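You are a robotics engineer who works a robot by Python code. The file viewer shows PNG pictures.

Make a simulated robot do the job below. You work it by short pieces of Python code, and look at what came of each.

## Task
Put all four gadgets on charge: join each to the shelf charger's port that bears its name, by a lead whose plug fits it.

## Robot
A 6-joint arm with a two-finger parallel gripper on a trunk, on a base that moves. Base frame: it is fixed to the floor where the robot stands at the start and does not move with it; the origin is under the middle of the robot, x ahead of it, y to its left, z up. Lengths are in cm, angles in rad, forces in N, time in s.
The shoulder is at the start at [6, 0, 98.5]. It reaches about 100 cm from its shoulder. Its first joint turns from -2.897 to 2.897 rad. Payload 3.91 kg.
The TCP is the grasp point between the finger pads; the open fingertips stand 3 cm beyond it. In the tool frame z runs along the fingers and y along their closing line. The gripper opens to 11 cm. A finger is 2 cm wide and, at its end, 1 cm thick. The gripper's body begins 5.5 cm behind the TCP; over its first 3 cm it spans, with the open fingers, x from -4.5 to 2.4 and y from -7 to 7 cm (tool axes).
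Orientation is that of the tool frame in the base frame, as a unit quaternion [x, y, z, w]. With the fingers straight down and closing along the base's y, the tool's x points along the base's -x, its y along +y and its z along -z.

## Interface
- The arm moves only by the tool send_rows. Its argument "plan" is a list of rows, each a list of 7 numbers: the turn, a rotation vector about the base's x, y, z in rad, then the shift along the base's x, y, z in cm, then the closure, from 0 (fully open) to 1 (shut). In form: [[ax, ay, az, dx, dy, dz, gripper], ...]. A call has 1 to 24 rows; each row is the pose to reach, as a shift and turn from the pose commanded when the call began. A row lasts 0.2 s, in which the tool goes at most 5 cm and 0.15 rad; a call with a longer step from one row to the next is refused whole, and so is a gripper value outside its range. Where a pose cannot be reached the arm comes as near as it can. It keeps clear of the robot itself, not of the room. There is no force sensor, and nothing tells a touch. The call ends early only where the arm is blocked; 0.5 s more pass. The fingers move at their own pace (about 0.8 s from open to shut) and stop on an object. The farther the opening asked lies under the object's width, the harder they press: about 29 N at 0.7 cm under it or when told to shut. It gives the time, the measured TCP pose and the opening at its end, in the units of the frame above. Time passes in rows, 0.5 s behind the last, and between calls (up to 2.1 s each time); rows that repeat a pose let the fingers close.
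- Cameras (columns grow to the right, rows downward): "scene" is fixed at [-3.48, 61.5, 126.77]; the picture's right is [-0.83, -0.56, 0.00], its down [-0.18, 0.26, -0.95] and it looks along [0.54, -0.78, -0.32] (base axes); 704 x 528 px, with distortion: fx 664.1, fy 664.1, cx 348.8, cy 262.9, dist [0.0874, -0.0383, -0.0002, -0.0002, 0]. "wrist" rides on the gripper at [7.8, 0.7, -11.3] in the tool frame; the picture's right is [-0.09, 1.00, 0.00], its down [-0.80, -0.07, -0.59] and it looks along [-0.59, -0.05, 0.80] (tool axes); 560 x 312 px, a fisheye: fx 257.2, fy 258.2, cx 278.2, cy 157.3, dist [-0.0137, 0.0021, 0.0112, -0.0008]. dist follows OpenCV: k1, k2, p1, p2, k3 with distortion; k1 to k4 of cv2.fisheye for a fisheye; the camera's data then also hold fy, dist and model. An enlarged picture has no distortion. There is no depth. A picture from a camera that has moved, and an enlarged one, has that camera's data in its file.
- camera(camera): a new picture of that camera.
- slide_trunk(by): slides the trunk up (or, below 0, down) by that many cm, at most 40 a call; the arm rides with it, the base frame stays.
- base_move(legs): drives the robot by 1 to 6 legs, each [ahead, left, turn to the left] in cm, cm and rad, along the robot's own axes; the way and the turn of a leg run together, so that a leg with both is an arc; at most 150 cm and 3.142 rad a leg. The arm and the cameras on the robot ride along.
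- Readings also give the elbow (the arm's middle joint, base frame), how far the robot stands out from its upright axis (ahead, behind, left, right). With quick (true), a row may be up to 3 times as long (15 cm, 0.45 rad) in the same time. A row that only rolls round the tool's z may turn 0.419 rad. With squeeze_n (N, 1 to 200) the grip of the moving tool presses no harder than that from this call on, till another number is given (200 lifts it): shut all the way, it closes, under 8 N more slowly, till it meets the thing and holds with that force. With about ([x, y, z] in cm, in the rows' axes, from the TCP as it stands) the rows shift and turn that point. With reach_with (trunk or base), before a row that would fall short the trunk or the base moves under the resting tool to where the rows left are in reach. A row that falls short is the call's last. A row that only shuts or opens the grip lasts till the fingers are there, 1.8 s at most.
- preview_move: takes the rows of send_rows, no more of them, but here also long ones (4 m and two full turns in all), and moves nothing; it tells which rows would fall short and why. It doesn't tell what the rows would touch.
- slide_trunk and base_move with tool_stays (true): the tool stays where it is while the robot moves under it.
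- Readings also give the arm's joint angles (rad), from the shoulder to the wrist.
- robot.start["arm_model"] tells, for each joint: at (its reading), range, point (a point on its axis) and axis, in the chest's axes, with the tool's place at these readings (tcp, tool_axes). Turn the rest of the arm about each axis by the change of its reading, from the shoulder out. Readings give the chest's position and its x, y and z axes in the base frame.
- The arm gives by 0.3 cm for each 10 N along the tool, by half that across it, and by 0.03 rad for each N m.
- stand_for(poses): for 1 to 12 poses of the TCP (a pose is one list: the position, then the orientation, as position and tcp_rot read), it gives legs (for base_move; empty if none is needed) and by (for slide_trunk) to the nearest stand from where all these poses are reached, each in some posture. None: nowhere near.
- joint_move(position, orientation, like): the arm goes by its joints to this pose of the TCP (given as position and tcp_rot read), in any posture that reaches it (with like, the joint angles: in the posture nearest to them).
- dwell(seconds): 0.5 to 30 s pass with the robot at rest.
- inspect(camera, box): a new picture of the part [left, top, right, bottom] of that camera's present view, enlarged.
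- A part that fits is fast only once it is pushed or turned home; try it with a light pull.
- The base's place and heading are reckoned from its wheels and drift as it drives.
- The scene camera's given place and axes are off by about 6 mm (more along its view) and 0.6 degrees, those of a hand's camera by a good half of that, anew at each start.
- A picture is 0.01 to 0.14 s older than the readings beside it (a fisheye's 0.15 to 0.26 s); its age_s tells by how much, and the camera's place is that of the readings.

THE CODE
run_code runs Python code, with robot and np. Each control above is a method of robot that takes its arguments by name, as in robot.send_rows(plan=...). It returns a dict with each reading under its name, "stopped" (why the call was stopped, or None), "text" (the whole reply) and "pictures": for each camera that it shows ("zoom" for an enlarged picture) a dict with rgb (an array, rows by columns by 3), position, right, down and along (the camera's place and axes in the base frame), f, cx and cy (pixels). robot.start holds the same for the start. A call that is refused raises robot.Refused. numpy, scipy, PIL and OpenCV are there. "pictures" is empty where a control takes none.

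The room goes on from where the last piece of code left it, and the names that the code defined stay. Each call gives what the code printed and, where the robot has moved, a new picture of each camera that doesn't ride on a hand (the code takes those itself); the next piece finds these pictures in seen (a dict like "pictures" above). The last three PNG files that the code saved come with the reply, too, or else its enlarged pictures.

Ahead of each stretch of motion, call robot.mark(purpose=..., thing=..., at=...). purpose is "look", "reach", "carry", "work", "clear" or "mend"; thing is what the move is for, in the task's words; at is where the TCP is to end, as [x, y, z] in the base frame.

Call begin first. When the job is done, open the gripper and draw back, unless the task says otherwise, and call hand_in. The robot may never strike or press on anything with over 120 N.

Request:
begin()

```text
The code runs in /workdir/runs/start0.
time: 0.0
position: [37.66, -30.09, 121.99]
tcp_rot: [-0.001, 1.0, -0.001, 0.0]
width: 11.01
joint angles: [0.607, 0.271, 0.0, 1.131, 0.0, 1.74, -0.607]
elbow: [11.65, -3.6, 141.22]
trunk travel left (down, up): [-40.0, 14.0]
robot x, y, heading: [-0.3, -0.09, -0.003]
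stands out: [46.3, 28.0, 28.0, 37.0]
chest position: [0.09, 0.03, 98.43]
chest axes: [[1.0, 0.0, -0.0004], [0.0, 1.0, 0.0007], [0.0004, -0.0007, 1.0]]
at 0 s; pictures: scene
```

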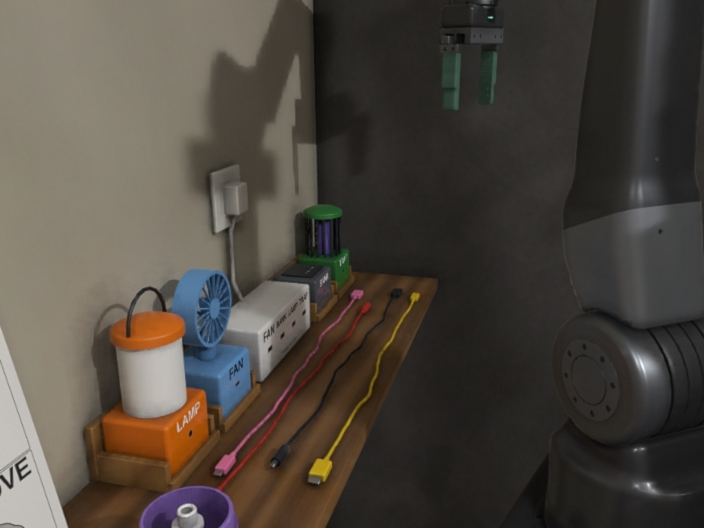

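```python
from PIL import Image
import json
print({k:v for k,v in robot.start.items() if k not in('pictures',)})
p=robot.camera(camera="wrist")
print(p['text'])
w=p['pictures']['wrist']
print({k:v for k,v in w.items() if k!='rgb'})
Image.fromarray(w['rgb']).resize((1120,624),Image.LANCZOS).save('w0.png')
z=robot.inspect(camera="scene",box=[70,250,290,528])
print(z['text'])
print({k:v for k,v in z['pictures']['zoom'].items() if k!='rgb'}, z['pictures']['zoom']['rgb'].shape)
Image.fromarray(z['pictures']['zoom']['rgb']).save('z0.png')
z=robot.inspect(camera="scene",box=[230,190,450,390])
Image.fromarray(z['pictures']['zoom']['rgb']).save('z1.png')
```

```text
{'stopped': None, 'text': 'time: 0.0\nposition: [37.66, -30.09, 121.99]\ntcp_rot: [-0.001, 1.0, -0.001, 0.0]\nwidth: 11.01\njoint angles: [0.607, 0.271, 0.0, 1.131, 0.0, 1.74, -0.607]\nelbow: [11.65, -3.6, 141.22]\ntrunk travel left (down, up): [-40.0, 14.0]\nrobot x, y, heading: [-0.3, -0.09, -0.003]\nstands out: [46.3, 28.0, 28.0, 37.0]\nchest position: [0.09, 0.03, 98.43]\nchest axes: [[1.0, 0.0, -0.0004], [0.0, 1.0, 0.0007], [0.0004, -0.0007, 1.0]]', 'time': 0.0, 'position': [37.66, -30.09, 121.99], 'tcp_rot': [-0.001, 1.0, -0.001, 0.0], 'width': 11.01, 'joint angles': [0.607, 0.271, 0.0, 1.131, 0.0, 1.74, -0.607], 'elbow': [11.65, -3.6, 141.22], 'trunk travel left (down, up)': [-40.0, 14.0], 'robot x, y, heading': [-0.3, -0.09, -0.003], 'stands out': [46.3, 28.0, 28.0, 37.0], 'chest position': [0.09, 0.03, 98.43], 'chest axes': [[1.0, 0.0, -0.0004], [0.0, 1.0, 0.0007], [0.0004, -0.0007, 1.0]], 'arm_model': {'at': [0.60755, 0.27053, 0.0, 1.1301, 0.0, 1.74079, -0.60772], 'range': [[-2.86234, 2.86234], [-1.46608, 2.05949], [0.0, 0.0], [0.03491, 2.6529], [-2.86234, 2.86234], [-2.00713, 2.00713], [-3.00197, 3.00197]],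 'point': [[5.97, 0.06, -17.99], [5.96, 0.07, 0.01], [8.79, -1.89, 12.45], [11.42, -3.71, 42.79], [21.44, -10.67, 39.82], [37.53, -29.79, 43.99], [37.53, -29.79, 36.99]], 'axis': [[0.0004, -0.0007, -1.0], [0.5709, 0.821, -0.0004], [0.0, 0.0, 0.0], [0.5709, 0.821, -0.0004], [0.8091, -0.5626, 0.17], [0.5709, 0.821, -0.0004], [0.0004, -0.0008, -1.0]], 'slides': [False, False, False, False, False, False, False], 'tcp': [37.54, -29.81, 23.49], 'tool_axes': [[-1.0, 0.0, -0.0004], [0.0, 1.0, -0.0008], [0.0004, -0.0008, -1.0]]}}
taken
{'position': array([ 29.68, -29.28, 133.34]), 'right': array([8.730e-02, 9.962e-01, 9.000e-04]), 'down': array([ 0.8014, -0.0708,  0.594 ]), 'along': array([ 0.5917, -0.0511, -0.8045]), 'f': 257.2, 'cx': 278.2, 'cy': 157.3, 'fy': 258.2, 'dist': array([-0.0137,  0.0021,  0.0112, -0.0008]), 'model': 'fisheye', 'age_s': 0.188}
1.91 times; it has an f, cx and cy of its own
{'position': array([ -3.48,  61.5 , 126.77]), 'right': array([-0.8255, -0.5643,  0.    ]), 'down': array([-0.1787,  0.2614, -0.9485]), 'along': array([ 0.5353, -0.783 , -0.3167]), 'f': 1269.2, 'cx': 670.1, 'cy': 24.5, 'age_s': 0.034} (525, 704, 3)
at 0 s; pictures: w0.png, z0.png, z1.png
```

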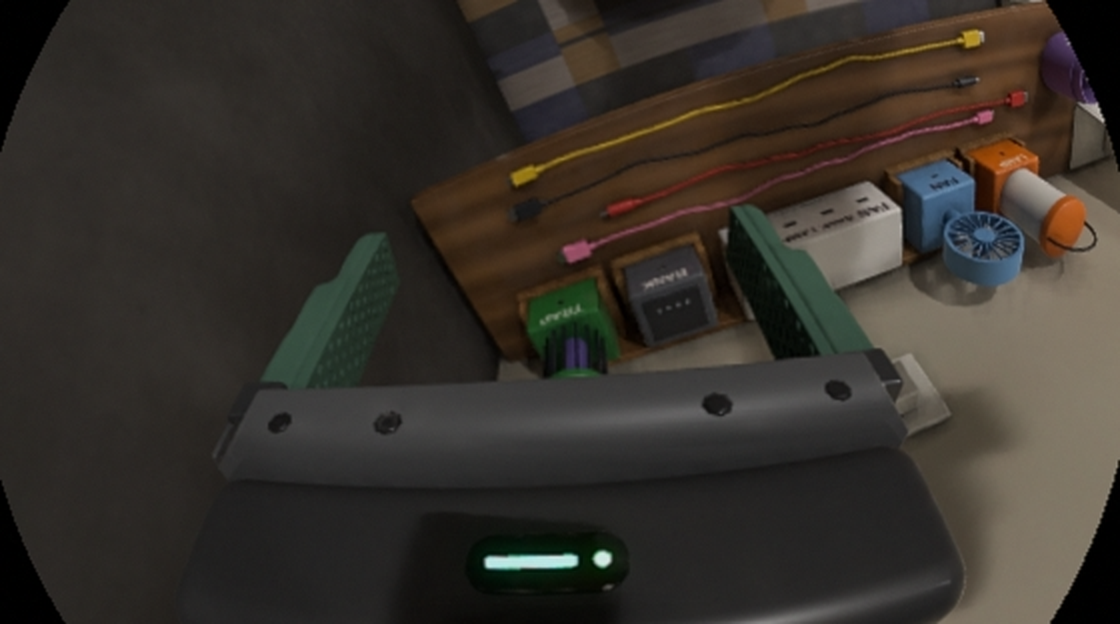

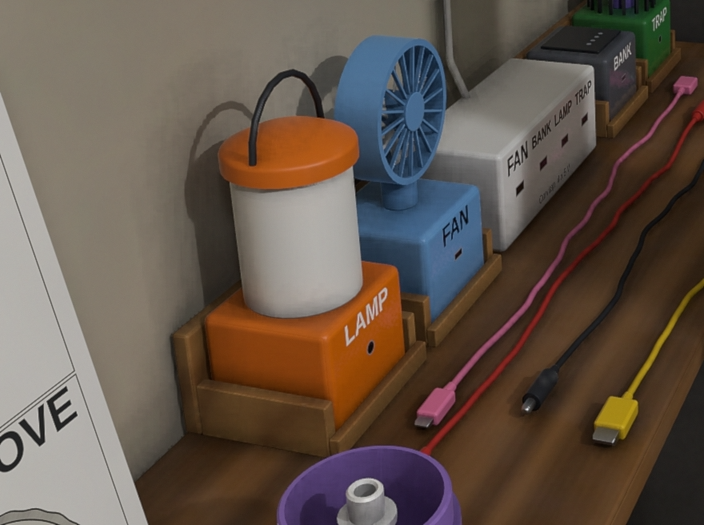

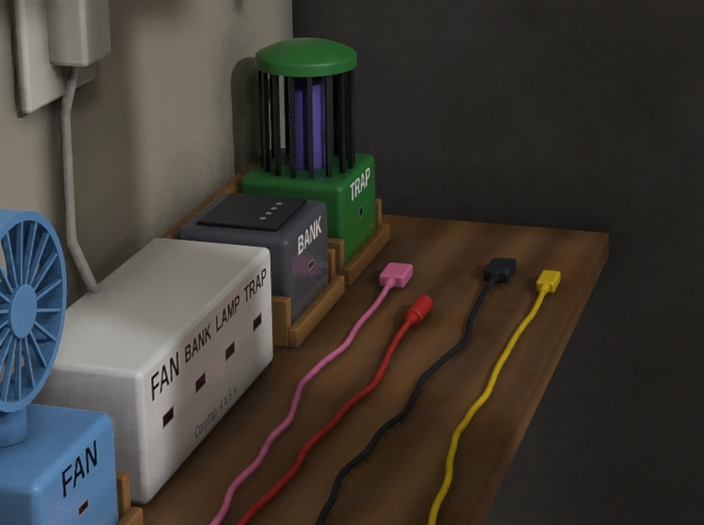

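```python
def zoom(cam,box,name):
    z=robot.inspect(camera=cam,box=box)['pictures']['zoom']
    Image.fromarray(z['rgb']).save(name)
    print(name,z['rgb'].shape,z['f'],z['cx'],z['cy'])
    return z
Z={}
Z['a']=zoom('scene',[200,420,340,510],'za.png')
Z['b']=zoom('scene',[310,240,430,330],'zb.png')
Z['c']=zoom('scene',[215,290,335,400],'zc.png')
```

```text
za.png (525, 704, 3) 3366.9 747.7 -752.1
zb.png (525, 704, 3) 3873.1 228.5 133.6
zc.png (525, 704, 3) 3179.5 704.1 -129.4
at 0 s; pictures: za.png, zb.png, zc.png
```

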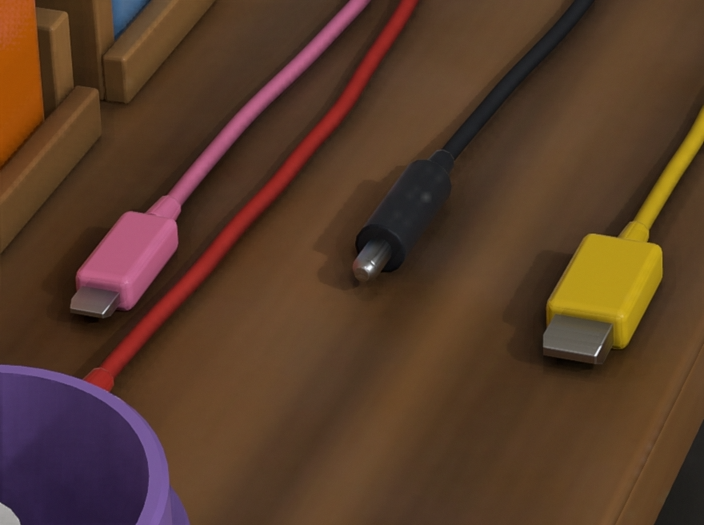

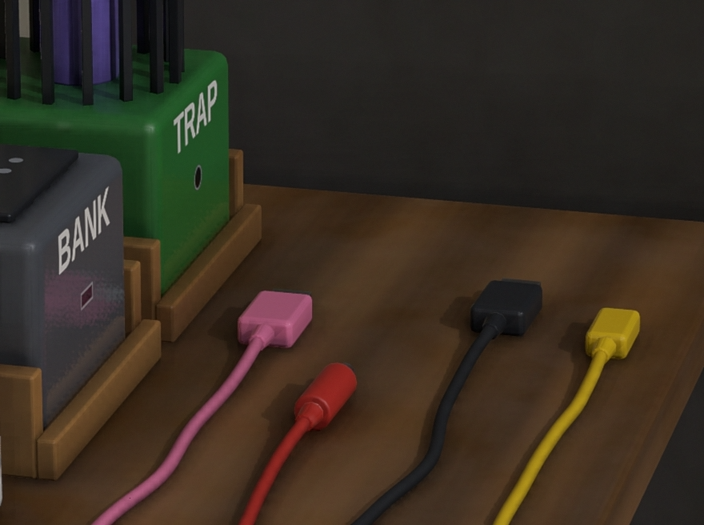

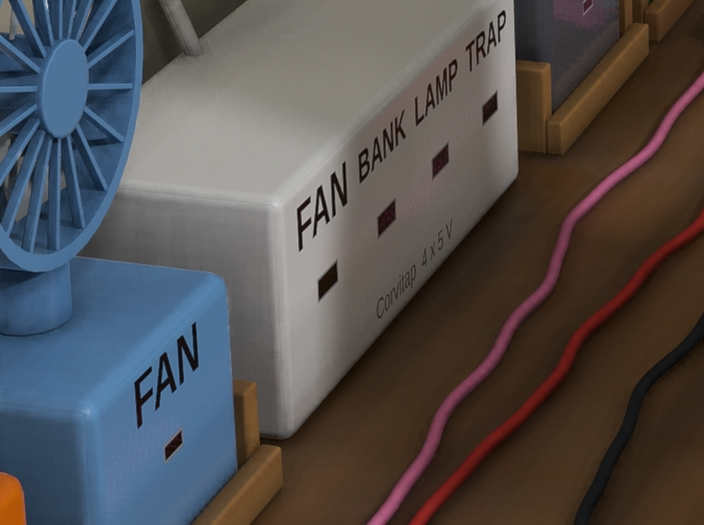

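```python
Z['d']=zoom('wrist',[240,70,340,170],'zd.png')
Z['e']=zoom('wrist',[440,0,540,90],'ze.png')
Z['f']=zoom('scene',[150,350,270,450],'zf.png')
```

```text
zd.png (560, 560, 3) 1360.2 211.7 490.4
ze.png (560, 560, 3) 305.6 -95.5 655.2
zf.png (525, 704, 3) 3510.6 1079.3 -456.7
at 0 s; pictures: zd.png, ze.png, zf.png
```

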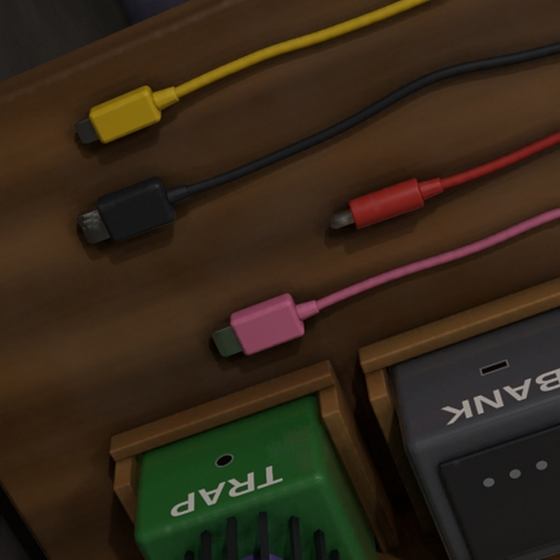

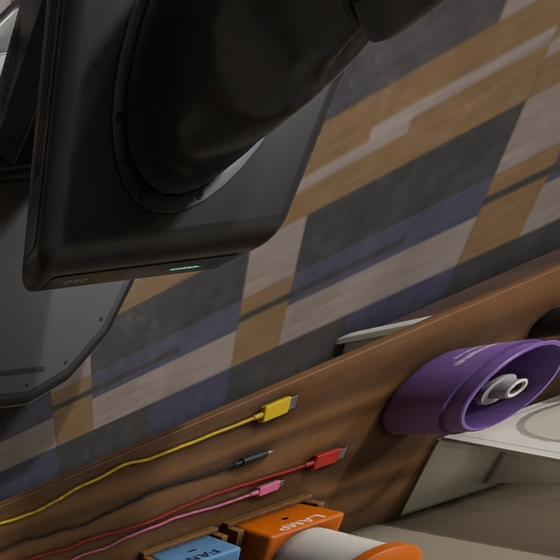

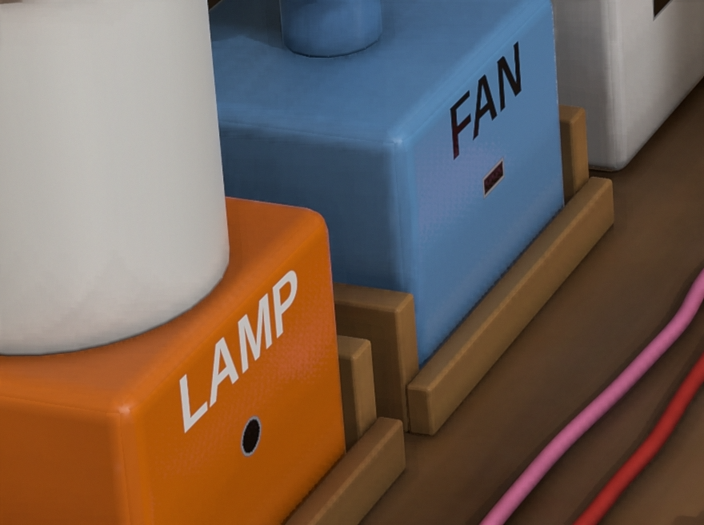

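```python
import cv2
from scipy.spatial.transform import Rotation as Rot
np.set_printoptions(precision=3,suppress=True,linewidth=150)
def ray(c,u,v):
    if c.get('model')=='fisheye':
        K=np.array([[c['f'],0,c['cx']],[0,c['fy'],c['cy']],[0,0,1.]])
        x,y=cv2.fisheye.undistortPoints(np.array([[[u,v]]],float),K,np.array(c['dist'],float)).ravel()
    elif 'dist' in c and c['dist'] is not None:
        K=np.array([[c['f'],0,c['cx']],[0,c.get('fy',c['f']),c['cy']],[0,0,1.]])
        x,y=cv2.undistortPoints(np.array([[[u,v]]],float),K,np.array(c['dist'],float)).ravel()
    else:
        x=(u-c['cx'])/c['f'];y=(v-c['cy'])/c['f']
    d=x*np.array(c['right'])+y*np.array(c['down'])+np.array(c['along'])
    return np.array(c['position'],float),d/np.linalg.norm(d)
def proj(c,P):
    P=np.atleast_2d(P)-np.array(c['position'])
    q=np.stack([P@c['right'],P@c['down'],P@c['along']],1)
    if c.get('model')=='fisheye':
        r=np.hypot(q[:,0],q[:,1]);th=np.arctan2(r,q[:,2]);k=c['dist']
        td=th*(1+k[0]*th**2+k[1]*th**4+k[2]*th**6+k[3]*th**8)
        return np.stack([c['f']*td*q[:,0]/r+c['cx'],c['fy']*td*q[:,1]/r+c['cy']],1)
    elif 'dist' in c and c['dist'] is not None:
        K=np.array([[c['f'],0,c['cx']],[0,c.get('fy',c['f']),c['cy']],[0,0,1.]])
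        return cv2.projectPoints(q,np.zeros(3),np.zeros(3),K,np.array(c['dist'],float))[0].reshape(-1,2)
    return np.stack([c['f']*q[:,0]/q[:,2]+c['cx'],c['f']*q[:,1]/q[:,2]+c['cy']],1)
def tri(*obs):
    A=np.zeros((3,3));b=np.zeros(3);R=[]
    for c,u,v in obs:
        o,d=ray(c,u,v);M=np.eye(3)-np.outer(d,d);A+=M;b+=M@o;R.append((o,M))
    P=np.linalg.solve(A,b)
    return P,[round(float(np.linalg.norm(M@(P-o))),3) for o,M in R]
def onz(c,u,v,z):
    o,d=ray(c,u,v);return o+d*(z-o[2])/d[2]
print('trap',tri((Z['b'],198,178),(Z['d'],224,460)))
print('bank',tri((Z['b'],87,295),(Z['d'],494,367)))
print('pinkA',tri((Z['b'],277,305),(Z['d'],268,323)))
print('blackA',tri((Z['b'],510,294),(Z['d'],135,206)))
print('yel',tri((Z['b'],615,322),(Z['d'],124,112)))
print('red',tri((Z['b'],327,395),(Z['d'],385,203)))
print('lamp',tri((Z['f'],251,436),(Z['e'],311,511)))
print('yelA',tri((Z['a'],607,275),(Z['e'],275,408)))
print('blk',tri((Z['a'],405,215),(Z['e'],252,459)))
print('pink',tri((Z['a'],127,250),(Z['e'],268,487)))
W0=w
Z['g']=zoom('wrist',[380,70,480,130],'zg.png')
Z['h']=zoom('wrist',[470,10,520,70],'zh.png')
S0=robot.camera(camera='scene')['pictures']['scene']
```

```text
trap (array([ 61.576, -31.621,  87.537]), [0.247, 0.247])
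bank (array([ 57.873, -20.793,  87.857]), [0.244, 0.244])
pinkA (array([ 56.975, -29.375,  84.931]), [0.095, 0.095])
blackA (array([ 51.532, -34.102,  84.92 ]), [0.003, 0.003])
yel (array([ 47.861, -34.06 ,  84.821]), [0.014, 0.014])
red (array([ 52.152, -24.6  ,  84.772]), [0.163, 0.163])
lamp (array([42.498, 22.743, 89.843]), [0.449, 0.449])
yelA (array([31.428, 15.582, 85.831]), [0.086, 0.086])
blk (array([36.563, 15.972, 85.57 ]), [0.256, 0.256])
pink (array([40.306, 20.146, 85.591]), [0.135, 0.135])
zg.png (560, 560, 3) 871.1 -366.3 528.3
zh.png (560, 560, 3) 826.9 -812.0 880.2
at 0 s; pictures: zg.png, zh.png
```

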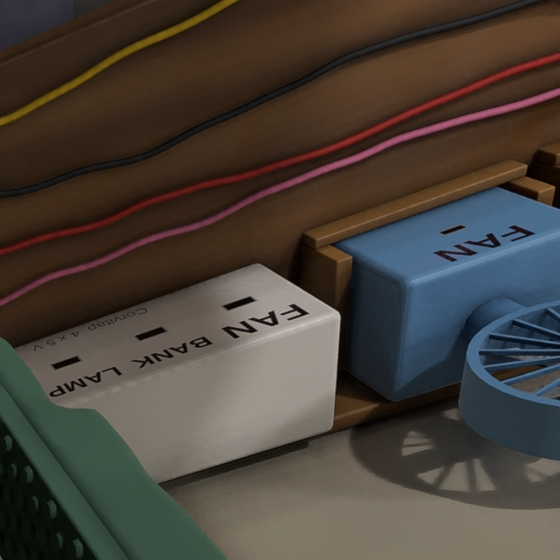

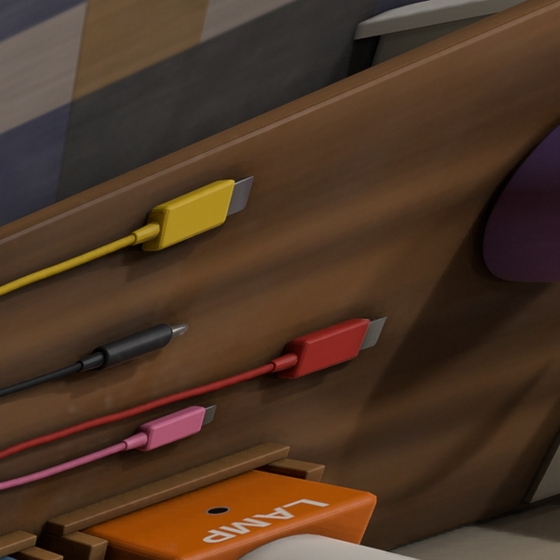

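```python
Z['grip']=zoom('scene',[400,0,550,120],'zgrip.png')
Z['i']=zoom('scene',[60,260,280,425],'zi.png')
Z['j']=zoom('wrist',[200,0,480,200],'zj.png')
```

```text
zgrip.png (525, 704, 3) 2948.9 -202.3 1152.3
zi.png (525, 704, 3) 2124.9 916.5 9.1
zj.png (560, 560, 3) 354.4 128.9 409.1
at 0 s; pictures: zgrip.png, zi.png, zj.png
```

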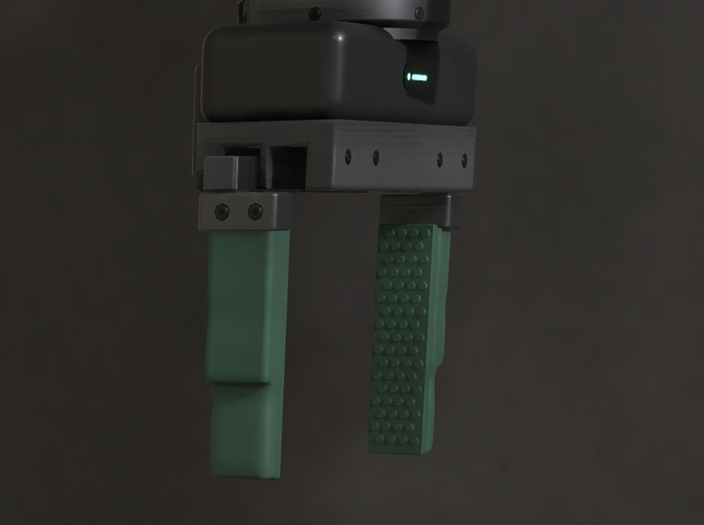

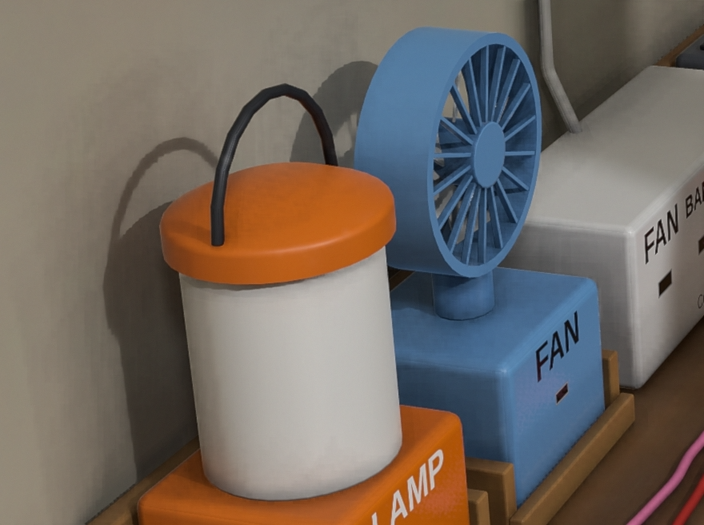

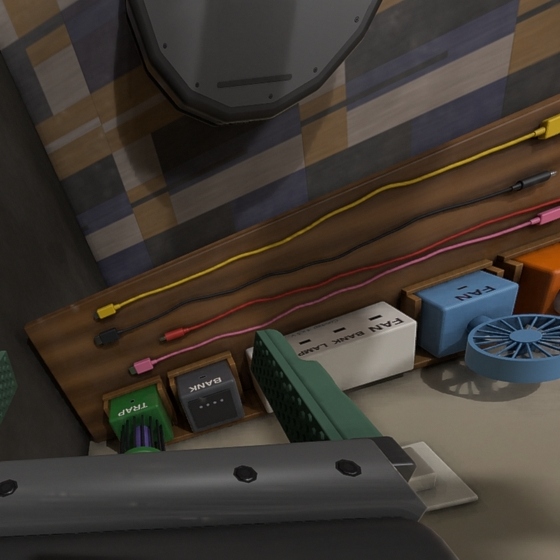

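```python
from PIL import ImageDraw
def zat(cam,raw,P,half=None):
    u,v=proj(raw,P)[0]
    H,Wd=raw['rgb'].shape[:2]
    if cam=='scene': hx,hy=(58,44) if half is None else (half*4/3,half)
    else: hx=hy=half or 25
    box=[int(max(0,u-hx)),int(max(0,v-hy)),int(min(Wd,u+hx)),int(min(H,v+hy))]
    return robot.inspect(camera=cam,box=box)['pictures']['zoom']
def crop(c,P,r=60,s=4):
    u,v=proj(c,P)[0];u=int(round(u));v=int(round(v))
    im=Image.fromarray(c['rgb']).crop((u-r,v-r,u+r,v+r)).resize((2*r*s,2*r*s),Image.BICUBIC)
    return im,(u-r,v-r)
def sheet(ims,name,cols=4):
    w=max(i.size[0] for i in ims);h=max(i.size[1] for i in ims)
    rows=(len(ims)+cols-1)//cols
    S=Image.new('RGB',(w*min(cols,len(ims)),h*rows))
    for k,i in enumerate(ims):S.paste(i,((k%cols)*w,(k//cols)*h))
    S.save(name)
g={}
g['trap']=tri((Z['b'],198,178),(Z['d'],224,460))[0]
g['bank']=tri((Z['b'],87,295),(Z['d'],494,367))[0]
g['lamp']=tri((Z['f'],251,436),(Z['h'],217,510))[0]
g['fan']=tri((Z['f'],493,178),(Z['g'],453,230))[0]
g['cfan']=tri((Z['c'],328,281),(Z['g'],239,304))[0]
g['cbank']=tri((Z['c'],387,218),(Z['g'],151,333))[0]
g['clamp']=tri((Z['c'],440,161),(Z['g'],65,362))[0]
g['ctrap']=2*g['clamp']-g['cbank']
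for k in g:print(k,g[k])
ZS={k:zat('scene',S0,g[k]) for k in g}
ZW={k:zat('wrist',W0,g[k],16) for k in g}
print([(k,ZS[k]['f'],ZW[k]['f']) for k in g])
sheet([crop(ZS[k],g[k],45,3)[0] for k in g],'ps.png')
sheet([crop(ZW[k],g[k],45,3)[0] for k in g],'pw.png')
```

```text
trap [ 61.576 -31.621  87.537]
bank [ 57.873 -20.793  87.857]
lamp [43.728 21.515 88.608]
fan [47.21  11.047 88.467]
cfan [50.382  1.554 88.305]
cbank [51.746 -2.663 88.233]
clamp [53.209 -6.943 88.098]
ctrap [ 54.671 -11.222  87.962]
[('trap', 3961.4, 2089.0), ('bank', 3965.0, 2089.0), ('lamp', 3990.4, 1506.4), ('fan', 3979.4, 2081.2), ('cfan', 3968.6, 2089.0), ('cbank', 3968.6, 2089.0), ('clamp', 3968.6, 2089.0), ('ctrap', 3965.0, 2089.0)]
at 0 s; pictures: ps.png, pw.png
```

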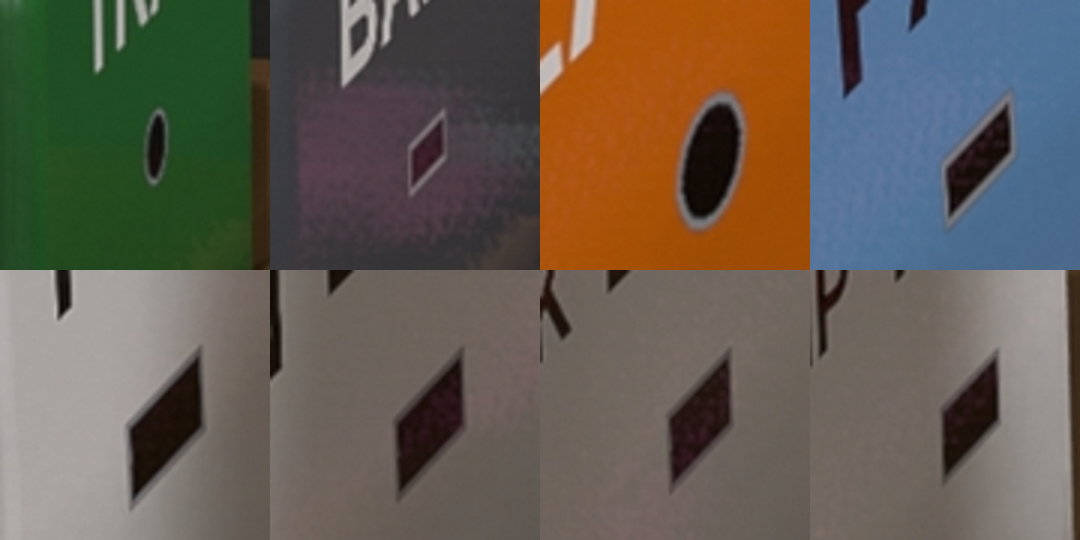

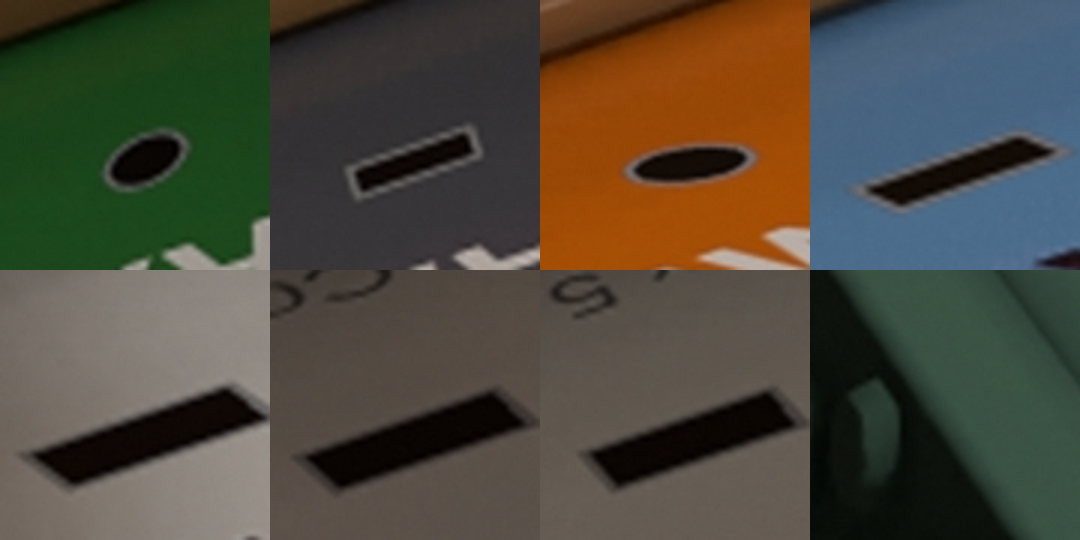

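```python
from scipy.optimize import least_squares
def frompx(c,P,xy,r=45,s=3):
    u,v=proj(c,P)[0];u=int(round(u));v=int(round(v))
    return (u-r+(xy[0]+.5)/s-.5, v-r+(xy[1]+.5)/s-.5)
ps=dict(trap=(156,147),bank=(157,152),lamp=(171,160),fan=(169,159),cfan=(166,157),cbank=(161,153),clamp=(160,150),ctrap=(161,147))
pw=dict(trap=(146,160),bank=(144,162),lamp=(150,164),fan=(151,172),cfan=(150,166),cbank=(147,170),clamp=(154,169))
OS={k:(ZS[k],)+frompx(ZS[k],g[k],ps[k]) for k in ps}
OW={k:(ZW[k],)+frompx(ZW[k],g[k],pw[k]) for k in pw}
for k in pw:
    P,e=tri(OS[k],OW[k]);print(k,P,e)
th=np.radians(18.9)
def frame(th):
    return np.array([np.cos(th),np.sin(th),0]),np.array([-np.sin(th),np.cos(th),0])
N,T=frame(th);UP=np.array([0,0,1.])
for k in pw:
    P,e=tri(OS[k],OW[k]);print(k,P@N,P@T,P[2])
def rect(c,P,ex,ey,w,h,res=100):
    xs=(np.arange(int(w*res))+.5)/res-w/2;ys=(np.arange(int(h*res))+.5)/res-h/2
    X,Y=np.meshgrid(xs,ys)
    Q=P+X.reshape(-1,1)*ex+Y.reshape(-1,1)*ey
    uv=proj(c,Q).astype(np.float32).reshape(X.shape+(2,))
    return Image.fromarray(cv2.remap(np.ascontiguousarray(c['rgb']),uv[...,0],uv[...,1],cv2.INTER_CUBIC))
G={k:tri(OS[k],OW[k])[0] for k in pw}
ims=[]
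for k in ['trap','lamp','bank','fan','cbank']:
    o,d=ray(*OW[k]);P=o+d*((G[k]-o)@d)
    ims.append(rect(ZW[k],P,-T,-UP,2,1.5,120))
for k in ['trap','lamp','bank','fan','cbank']:
    o,d=ray(*OS[k]);P=o+d*((G[k]-o)@d)
    ims.append(rect(ZS[k],P,-T,-UP,2,1.5,120))
sheet(ims,'ports.png',5)
pl=dict(pinkA=[56.975,-29.375,84.6],blackA=[51.532,-34.102,84.6],yelS=[47.861,-34.06,84.6],redS=[52.152,-24.6,84.6],yelA=[31.9,15.2,85.2],blackS=[36.9,15.7,85.2],pinkS=[40.7,19.9,85.2])
pl['redA']=onz(Z['h'],325,345,85.2)
print(pl['redA'])
pl={k:np.array(v,float) for k,v in pl.items()}
PW={k:zat('wrist',W0,pl[k],16) for k in pl}
PS={k:zat('scene',S0,pl[k]) for k in pl}
sheet([rect(PW[k],pl[k],T,N,5.6,3.4,60) for k in pl],'plw.png',4)
sheet([rect(PS[k],pl[k],T,N,5.6,3.4,60) for k in pl],'pls.png',4)
```

```text
trap [ 61.574 -31.619  87.552] [0.23, 0.23]
bank [ 57.894 -20.8    87.832] [0.238, 0.238]
lamp [43.729 21.52  88.623] [0.26, 0.26]
fan [47.207 11.04  88.478] [0.267, 0.267]
cfan [50.363  1.557 88.309] [0.255, 0.255]
cbank [51.773 -2.673 88.237] [0.255, 0.255]
clamp [53.205 -6.909 88.147] [0.252, 0.252]
trap 48.01240267729763 -49.85924499880967 87.55201855941485
bank 48.0353412323103 -38.43193013755093 87.83172123616244
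lamp 48.34183256154794 6.195073771834298 88.62321005295148
fan 48.23763169821554 -4.846233800918978 88.47833052215154
cfan 48.15177140099661 -14.84058229527294 88.30862506187906
cbank 48.11584345973657 -19.29922448393452 88.23742840076585
clamp 48.098556715937306 -23.771005878234405 88.14747497987241
[37.504 26.026 85.2  ]
at 0 s; pictures: ports.png, plw.png, pls.png
```

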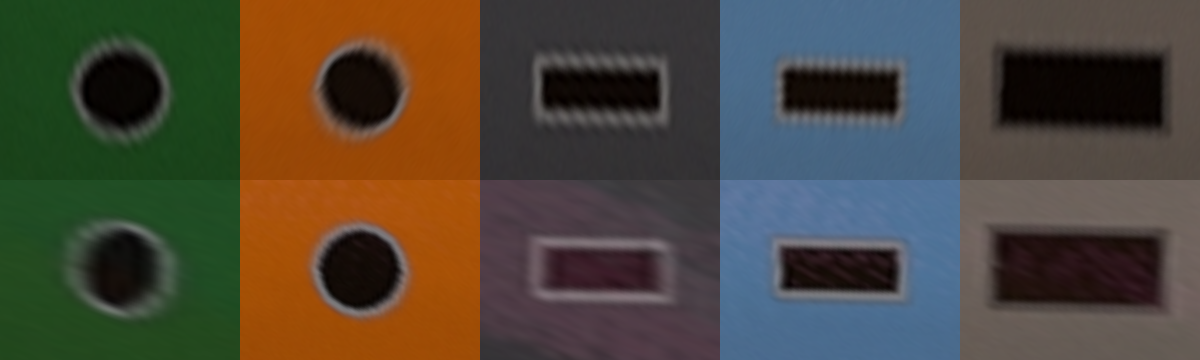

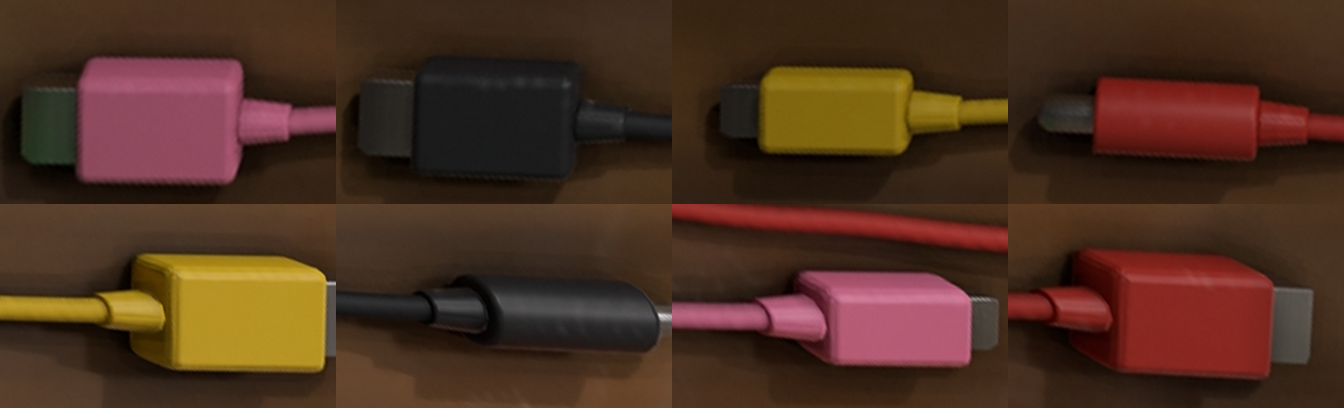

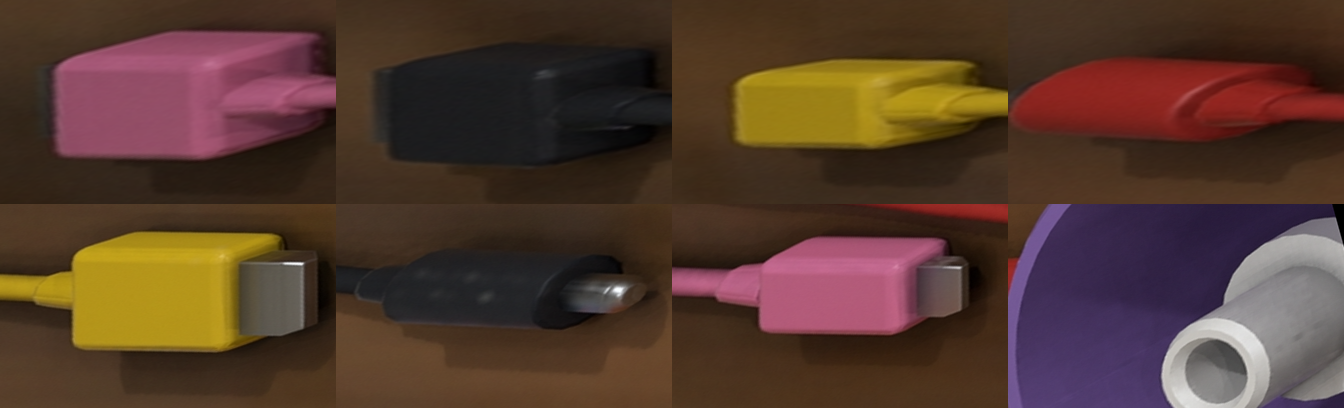

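```python
st=robot.start
p0=np.array(st['position']);R0=Rot.from_quat(st['tcp_rot']).as_matrix()
def tool(p,R,q): return p+np.atleast_2d(q)@R.T
ims=[];FW={};FS={}
for s in (-1,1):
    P=tool(p0,R0,[0,s*5.5,3])[0]
    FW[s]=zat('wrist',W0,P,28);FS[s]=zat('scene',S0,P)
    for c in (FW[s],FS[s]):
        im=Image.fromarray(c['rgb']);d=ImageDraw.Draw(im)
        for x in(-1,1):
            for y in (5.5,6.5):
                u,v=proj(c,tool(p0,R0,[x,s*y,3]))[0];d.ellipse([u-2,v-2,u+2,v+2],fill='red')
        ims.append(im)
sheet(ims,'fing.png',2)
c=Z['grip'];im=Image.fromarray(c['rgb']).resize((1408,1050),Image.BICUBIC);d=ImageDraw.Draw(im)
for z in (-5.5,-8.5):
    Q=proj(c,tool(p0,R0,[[-4.5,-7,z],[-4.5,7,z],[2.4,7,z],[2.4,-7,z],[-4.5,-7,z]]))*2
    d.line([tuple(q) for q in Q],fill='red')
for s in(-1,1):
    Q=proj(c,tool(p0,R0,[[-1,s*5.5,3],[1,s*5.5,3],[1,s*6.5,3],[-1,s*6.5,3],[-1,s*5.5,3]]))*2
    d.line([tuple(q) for q in Q],fill='yellow')
im.save('grip2.png')
```

```text
at 0 s; pictures: fing.png, grip2.png
```

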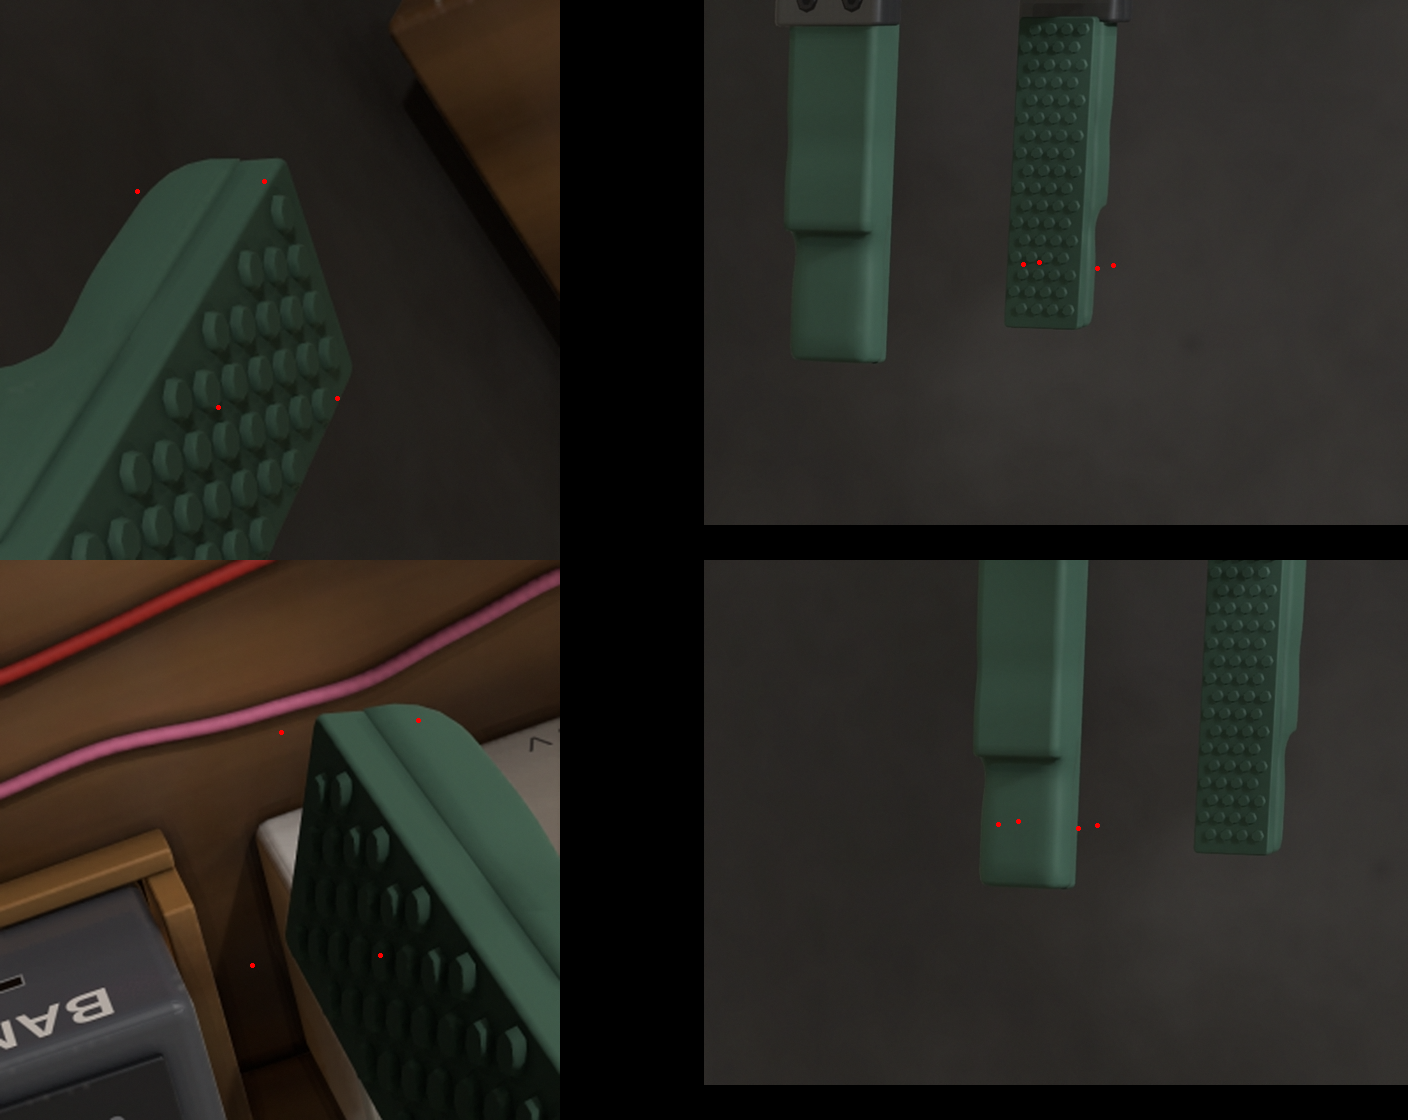

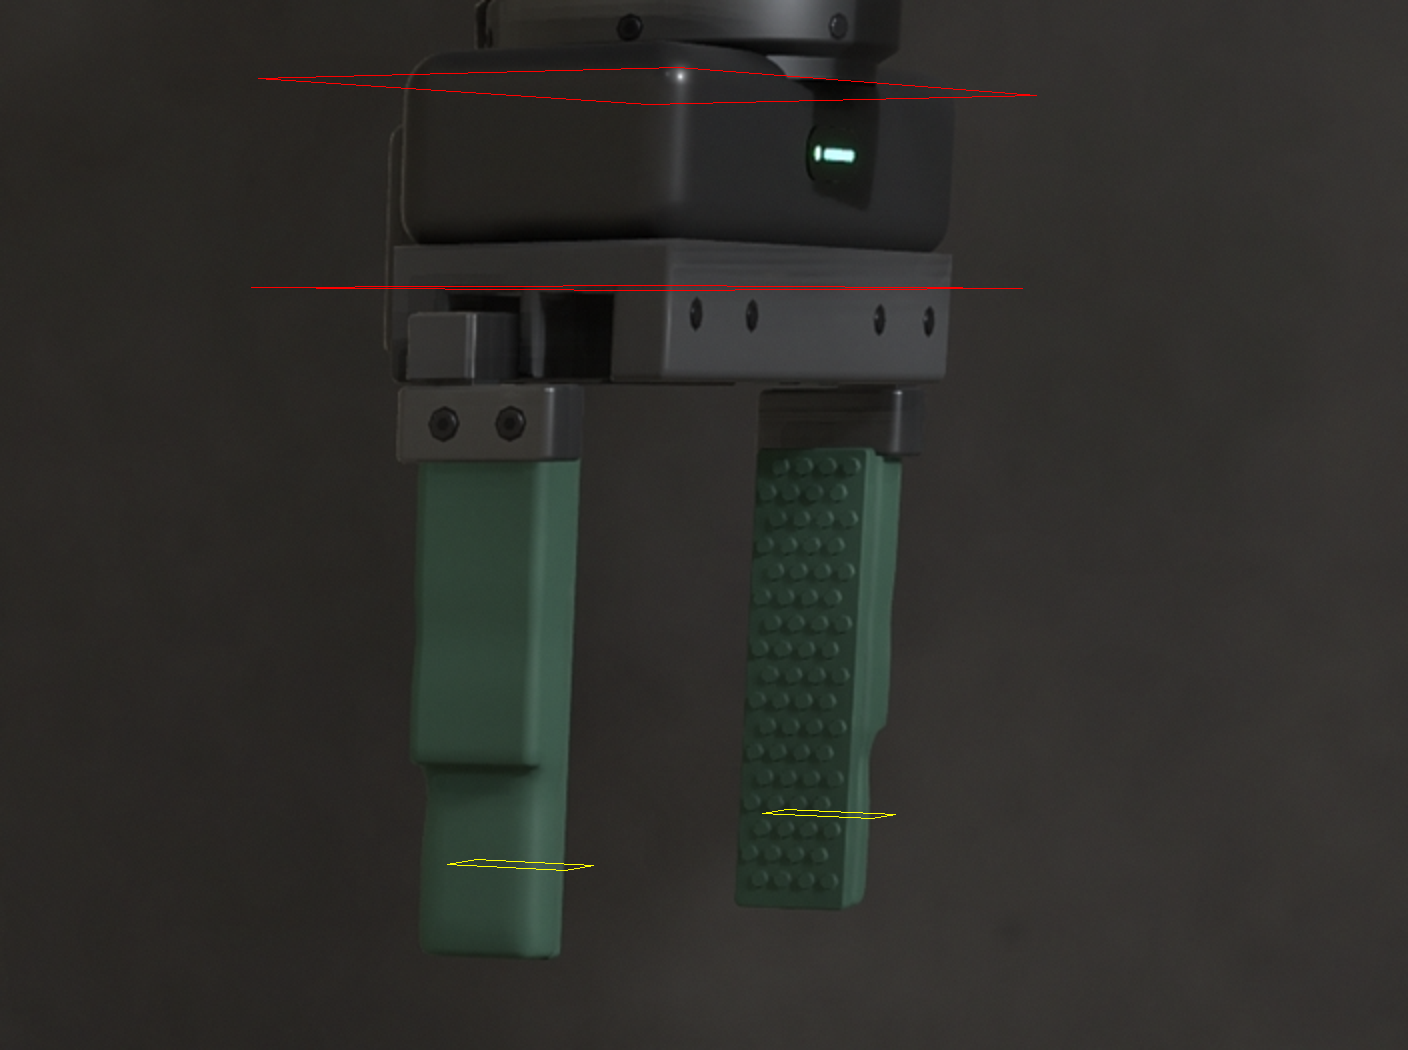

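```python
def camR(c): 
    R=np.stack([c['right'],c['down'],c['along']],1).astype(float)
    U,_,Vt=np.linalg.svd(R);return U@Vt
HE_R=R0.T@camR(W0);HE_t=R0.T@(np.array(W0['position'])-p0)
print(HE_R,HE_t)
def camdir(c,u,v):
    o,d=ray(c,u,v);return camR(c).T@d
def toolpose(c):
    R=camR(c)@HE_R.T;return np.array(c['position'])-R@HE_t,R
VIEWS={'w0':toolpose(W0)}
SC_R=camR(S0);SC_t=np.array(S0['position'],float)
OBS=[]  # (cam, view, name, dir, sigma_rad)
def add(cam,view,name,c,u,v,sig=1.0): OBS.append((cam,view,name,camdir(c,u,v),sig/c['f']))
for k in OS:add('s','w0',k,*OS[k],0.7)
for k in OW:add('w','w0',k,*OW[k],0.7)
add('w','w0','f:-1:1',FW[-1],285,159,2);add('w','w0','f:-1:-1',FW[-1],352,369,2)
add('w','w0','f:1:1',FW[1],316,154,2);add('w','w0','f:1:-1',FW[1],286,380,2)
add('s','w0','f:-1:-1',FS[-1],300,326,1.5);add('s','w0','f:-1:1',FS[-1],373,329,1.5);add('s','w0','f:1:1',FS[1],372,326,1.5)
for i,(a,b) in enumerate(zip([(696,315),(752,316),(879,320),(928,321)],[(838,390),(717,404),(387,422),(279,422)])):
    add('s','w0','sc:%d'%i,Z['grip'],(a[0]+.5)/2-.5,(a[1]+.5)/2-.5,1)
    add('w','w0','sc:%d'%i,W0,(b[0]+.5)/2-.5,(b[1]+.5)/2-.5,0.6)
CAL=dict(s=np.zeros(6),h=np.zeros(6),pts={k:g[k].copy() for k in g},v={},tp=np.array([5.55,1.0,3.0,2.4,-6.5,2.4,4.3]))
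WID={'w0':11.0}
def rv(x):return Rot.from_rotvec(x).as_matrix()
def solve(extra=None,verbose=True,sp=0.04,sr=0.0012):
    names=sorted({o[2] for o in OBS if ':' not in o[2]});views=list(VIEWS)
    x0=np.concatenate([CAL['s'],CAL['h'],CAL['tp']]+[CAL['pts'][n] for n in names]+[CAL['v'].get(v,np.zeros(6)) for v in views])
    def unpack(x):
        s,h,tp=x[:6],x[6:12],x[12:19];i=19
        pts={n:x[i+3*k:i+3*k+3] for k,n in enumerate(names)};i+=3*len(names)
        vv={v:x[i+6*k:i+6*k+6] for k,v in enumerate(views)}
        return s,h,tp,pts,vv
    def f(x,detail=False):
        s,h,tp,pts,vv=unpack(x);r=[];D=[]
        Rs=rv(s[:3])@SC_R;ts=SC_t+s[3:]
        Rh=rv(h[:3])@HE_R;t_h=HE_t+h[3:]
        TP={v:(VIEWS[v][0]+vv[v][3:],rv(vv[v][:3])@VIEWS[v][1]) for v in views}
        for cam,v,n,d,sig in OBS:
            p,R=TP[v]
            if n.startswith('f:'):
                _,a,b=n.split(':');P=p+R@np.array([int(b)*tp[1],int(a)*(tp[0]-5.5+WID[v]/2),tp[2]])
            elif n.startswith('sc:'):
                P=p+R@np.array([tp[3],[tp[6],tp[5],-tp[5],-tp[6]][int(n[3:])],tp[4]])
            else:P=pts[n]
            q=Rs.T@(P-ts) if cam=='s' else (R@Rh).T@(P-p-R@t_h)
            e=np.cross(q/np.linalg.norm(q),d)/sig
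            r.append(e);D.append((cam,v,n,np.linalg.norm(e)))
        if detail:return D
        r+= [s[:3]/0.01,s[3:]/0.6,h[:3]/0.006,h[3:]/0.35,(tp[:3]-[5.55,1,3])/[0.05,0.05,0.05]]
        for v in views:r+=[vv[v][:3]/sr,vv[v][3:]/sp]
        c=[pts[k] for k in('cfan','cbank','clamp','ctrap')]
        r+=[(c[0]-2*c[1]+c[2])/0.005,(c[1]-2*c[2]+c[3])/0.005,np.array([c[0][2]-c[3][2]])/0.01]
        if extra:r+=extra(pts)
        return np.concatenate(r)
    o=least_squares(f,x0,loss='soft_l1',f_scale=2.0,x_scale='jac')
    s,h,tp,pts,vv=unpack(o.x);CAL.update(s=s,h=h,tp=tp,v=vv);CAL['pts'].update(pts)
    if verbose:
        print('cost',o.cost,'s',s,'h',h,'tp',tp)
        print('bad',[(a,b,c,round(e,1)) for a,b,c,e in f(o.x,True) if e>2])
    return o
def fix(c):
    c=dict(c)
    if np.linalg.norm(np.array(c['position'])-SC_t)<0.1:
        R=rv(CAL['s'][:3])@camR(c);t=SC_t+CAL['s'][3:]
    else:
        p,Rt=toolpose(c);R=Rt@rv(CAL['h'][:3])@HE_R;t=p+Rt@(HE_t+CAL['h'][3:])
    c.update(position=t,right=R[:,0],down=R[:,1],along=R[:,2]);return c
o=solve()
def showpts():
    for k,P in CAL['pts'].items():print(k,P,'n %.2f t %.2f'%(P@N,P@T))
showpts()
```

```text
[[-0.089 -0.801 -0.592]
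 [ 0.996 -0.074 -0.051]
 [-0.003 -0.594  0.805]] [  7.978   0.803 -11.352]
cost 4.786026748300671 s [-0.012 -0.007 -0.005  0.194 -0.247 -0.01 ] h [ 0.003  0.001 -0.003 -0.114 -0.182 -0.196] tp [ 5.589  0.969  3.004  2.253 -6.411  2.534  4.614]
bad []
trap [ 60.673 -31.693  89.44 ] n 47.14 t -49.64
bank [ 57.256 -21.215  89.445] n 47.30 t -38.62
lamp [43.639 20.634 89.419] n 47.97 t 5.39
fan [47.039 10.178 89.433] n 47.80 t -5.61
cfan [50.097  0.759 89.441] n 47.64 t -15.51
cbank [51.459 -3.425 89.441] n 47.57 t -19.91
clamp [52.82  -7.608 89.441] n 47.51 t -24.31
ctrap [ 54.182 -11.791  89.441] n 47.44 t -28.71
at 0 s; pictures: none, as the robot has not moved
```

```python
print({k:v for k,v in p.items() if k!='pictures'})
th=np.radians(18.04);N,T=frame(th)
def ntz(P):P=np.array(P);return np.array([P@N,P@T,P[2]])
def W(n,t,z):return n*N+t*T+z*UP
def tf(*obs):
    P,e=tri(*[(fix(c),u,v) for c,u,v in obs]);return ntz(P),e
showpts()
print('pinkA',tf((Z['b'],277,305),(Z['d'],268,323)))
print('blackA',tf((Z['b'],510,294),(Z['d'],135,206)))
print('yel',tf((Z['b'],615,322),(Z['d'],124,112)))
print('red',tf((Z['b'],327,395),(Z['d'],385,203)))
print('yelA',tf((Z['a'],607,275),(Z['h'],195,213)))
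print('blk',tf((Z['a'],405,215),(Z['h'],136,344)))
print('pink',tf((Z['a'],127,250),(Z['h'],176,428)))
ims=[Image.fromarray(PS['yelA']['rgb']),Image.fromarray(PW['yelA']['rgb']),Image.fromarray(PS['pinkS']['rgb']),Image.fromarray(PW['pinkS']['rgb'])]
sheet(ims,'a.png',2)
Z['k']=zoom('wrist',[245,120,375,190],'zk.png')
Z['l']=zoom('scene',[270,195,390,305],'zl.png')
```

```text
{'stopped': None, 'text': 'taken', 'taken': ''}
trap [ 60.673 -31.693  89.44 ] n 47.88 t -48.92
bank [ 57.256 -21.215  89.445] n 47.87 t -37.90
lamp [43.639 20.634 89.419] n 47.88 t 6.11
fan [47.039 10.178 89.433] n 47.88 t -4.89
cfan [50.097  0.759 89.441] n 47.87 t -14.79
cbank [51.459 -3.425 89.441] n 47.87 t -19.19
clamp [52.82  -7.608 89.441] n 47.87 t -23.59
ctrap [ 54.182 -11.791  89.441] n 47.87 t -27.99
pinkA (array([ 44.332, -45.541,  86.786]), [0.082, 0.082])
blackA (array([ 37.81 , -48.255,  86.851]), [0.087, 0.087])
yel (array([ 34.423, -47.137,  86.719]), [0.063, 0.063])
red (array([ 41.35 , -39.725,  86.482]), [0.009, 0.009])
yelA (array([34.518,  4.292, 86.718]), [0.015, 0.015])
blk (array([39.306,  3.198, 86.533]), [0.009, 0.009])
pink (array([44.297,  5.896, 86.516]), [0.007, 0.007])
zk.png (560, 560, 3) 1056.5 138.2 290.0
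zl.png (525, 704, 3) 3170.2 441.4 323.9
at 0 s; pictures: a.png, zk.png, zl.png
```

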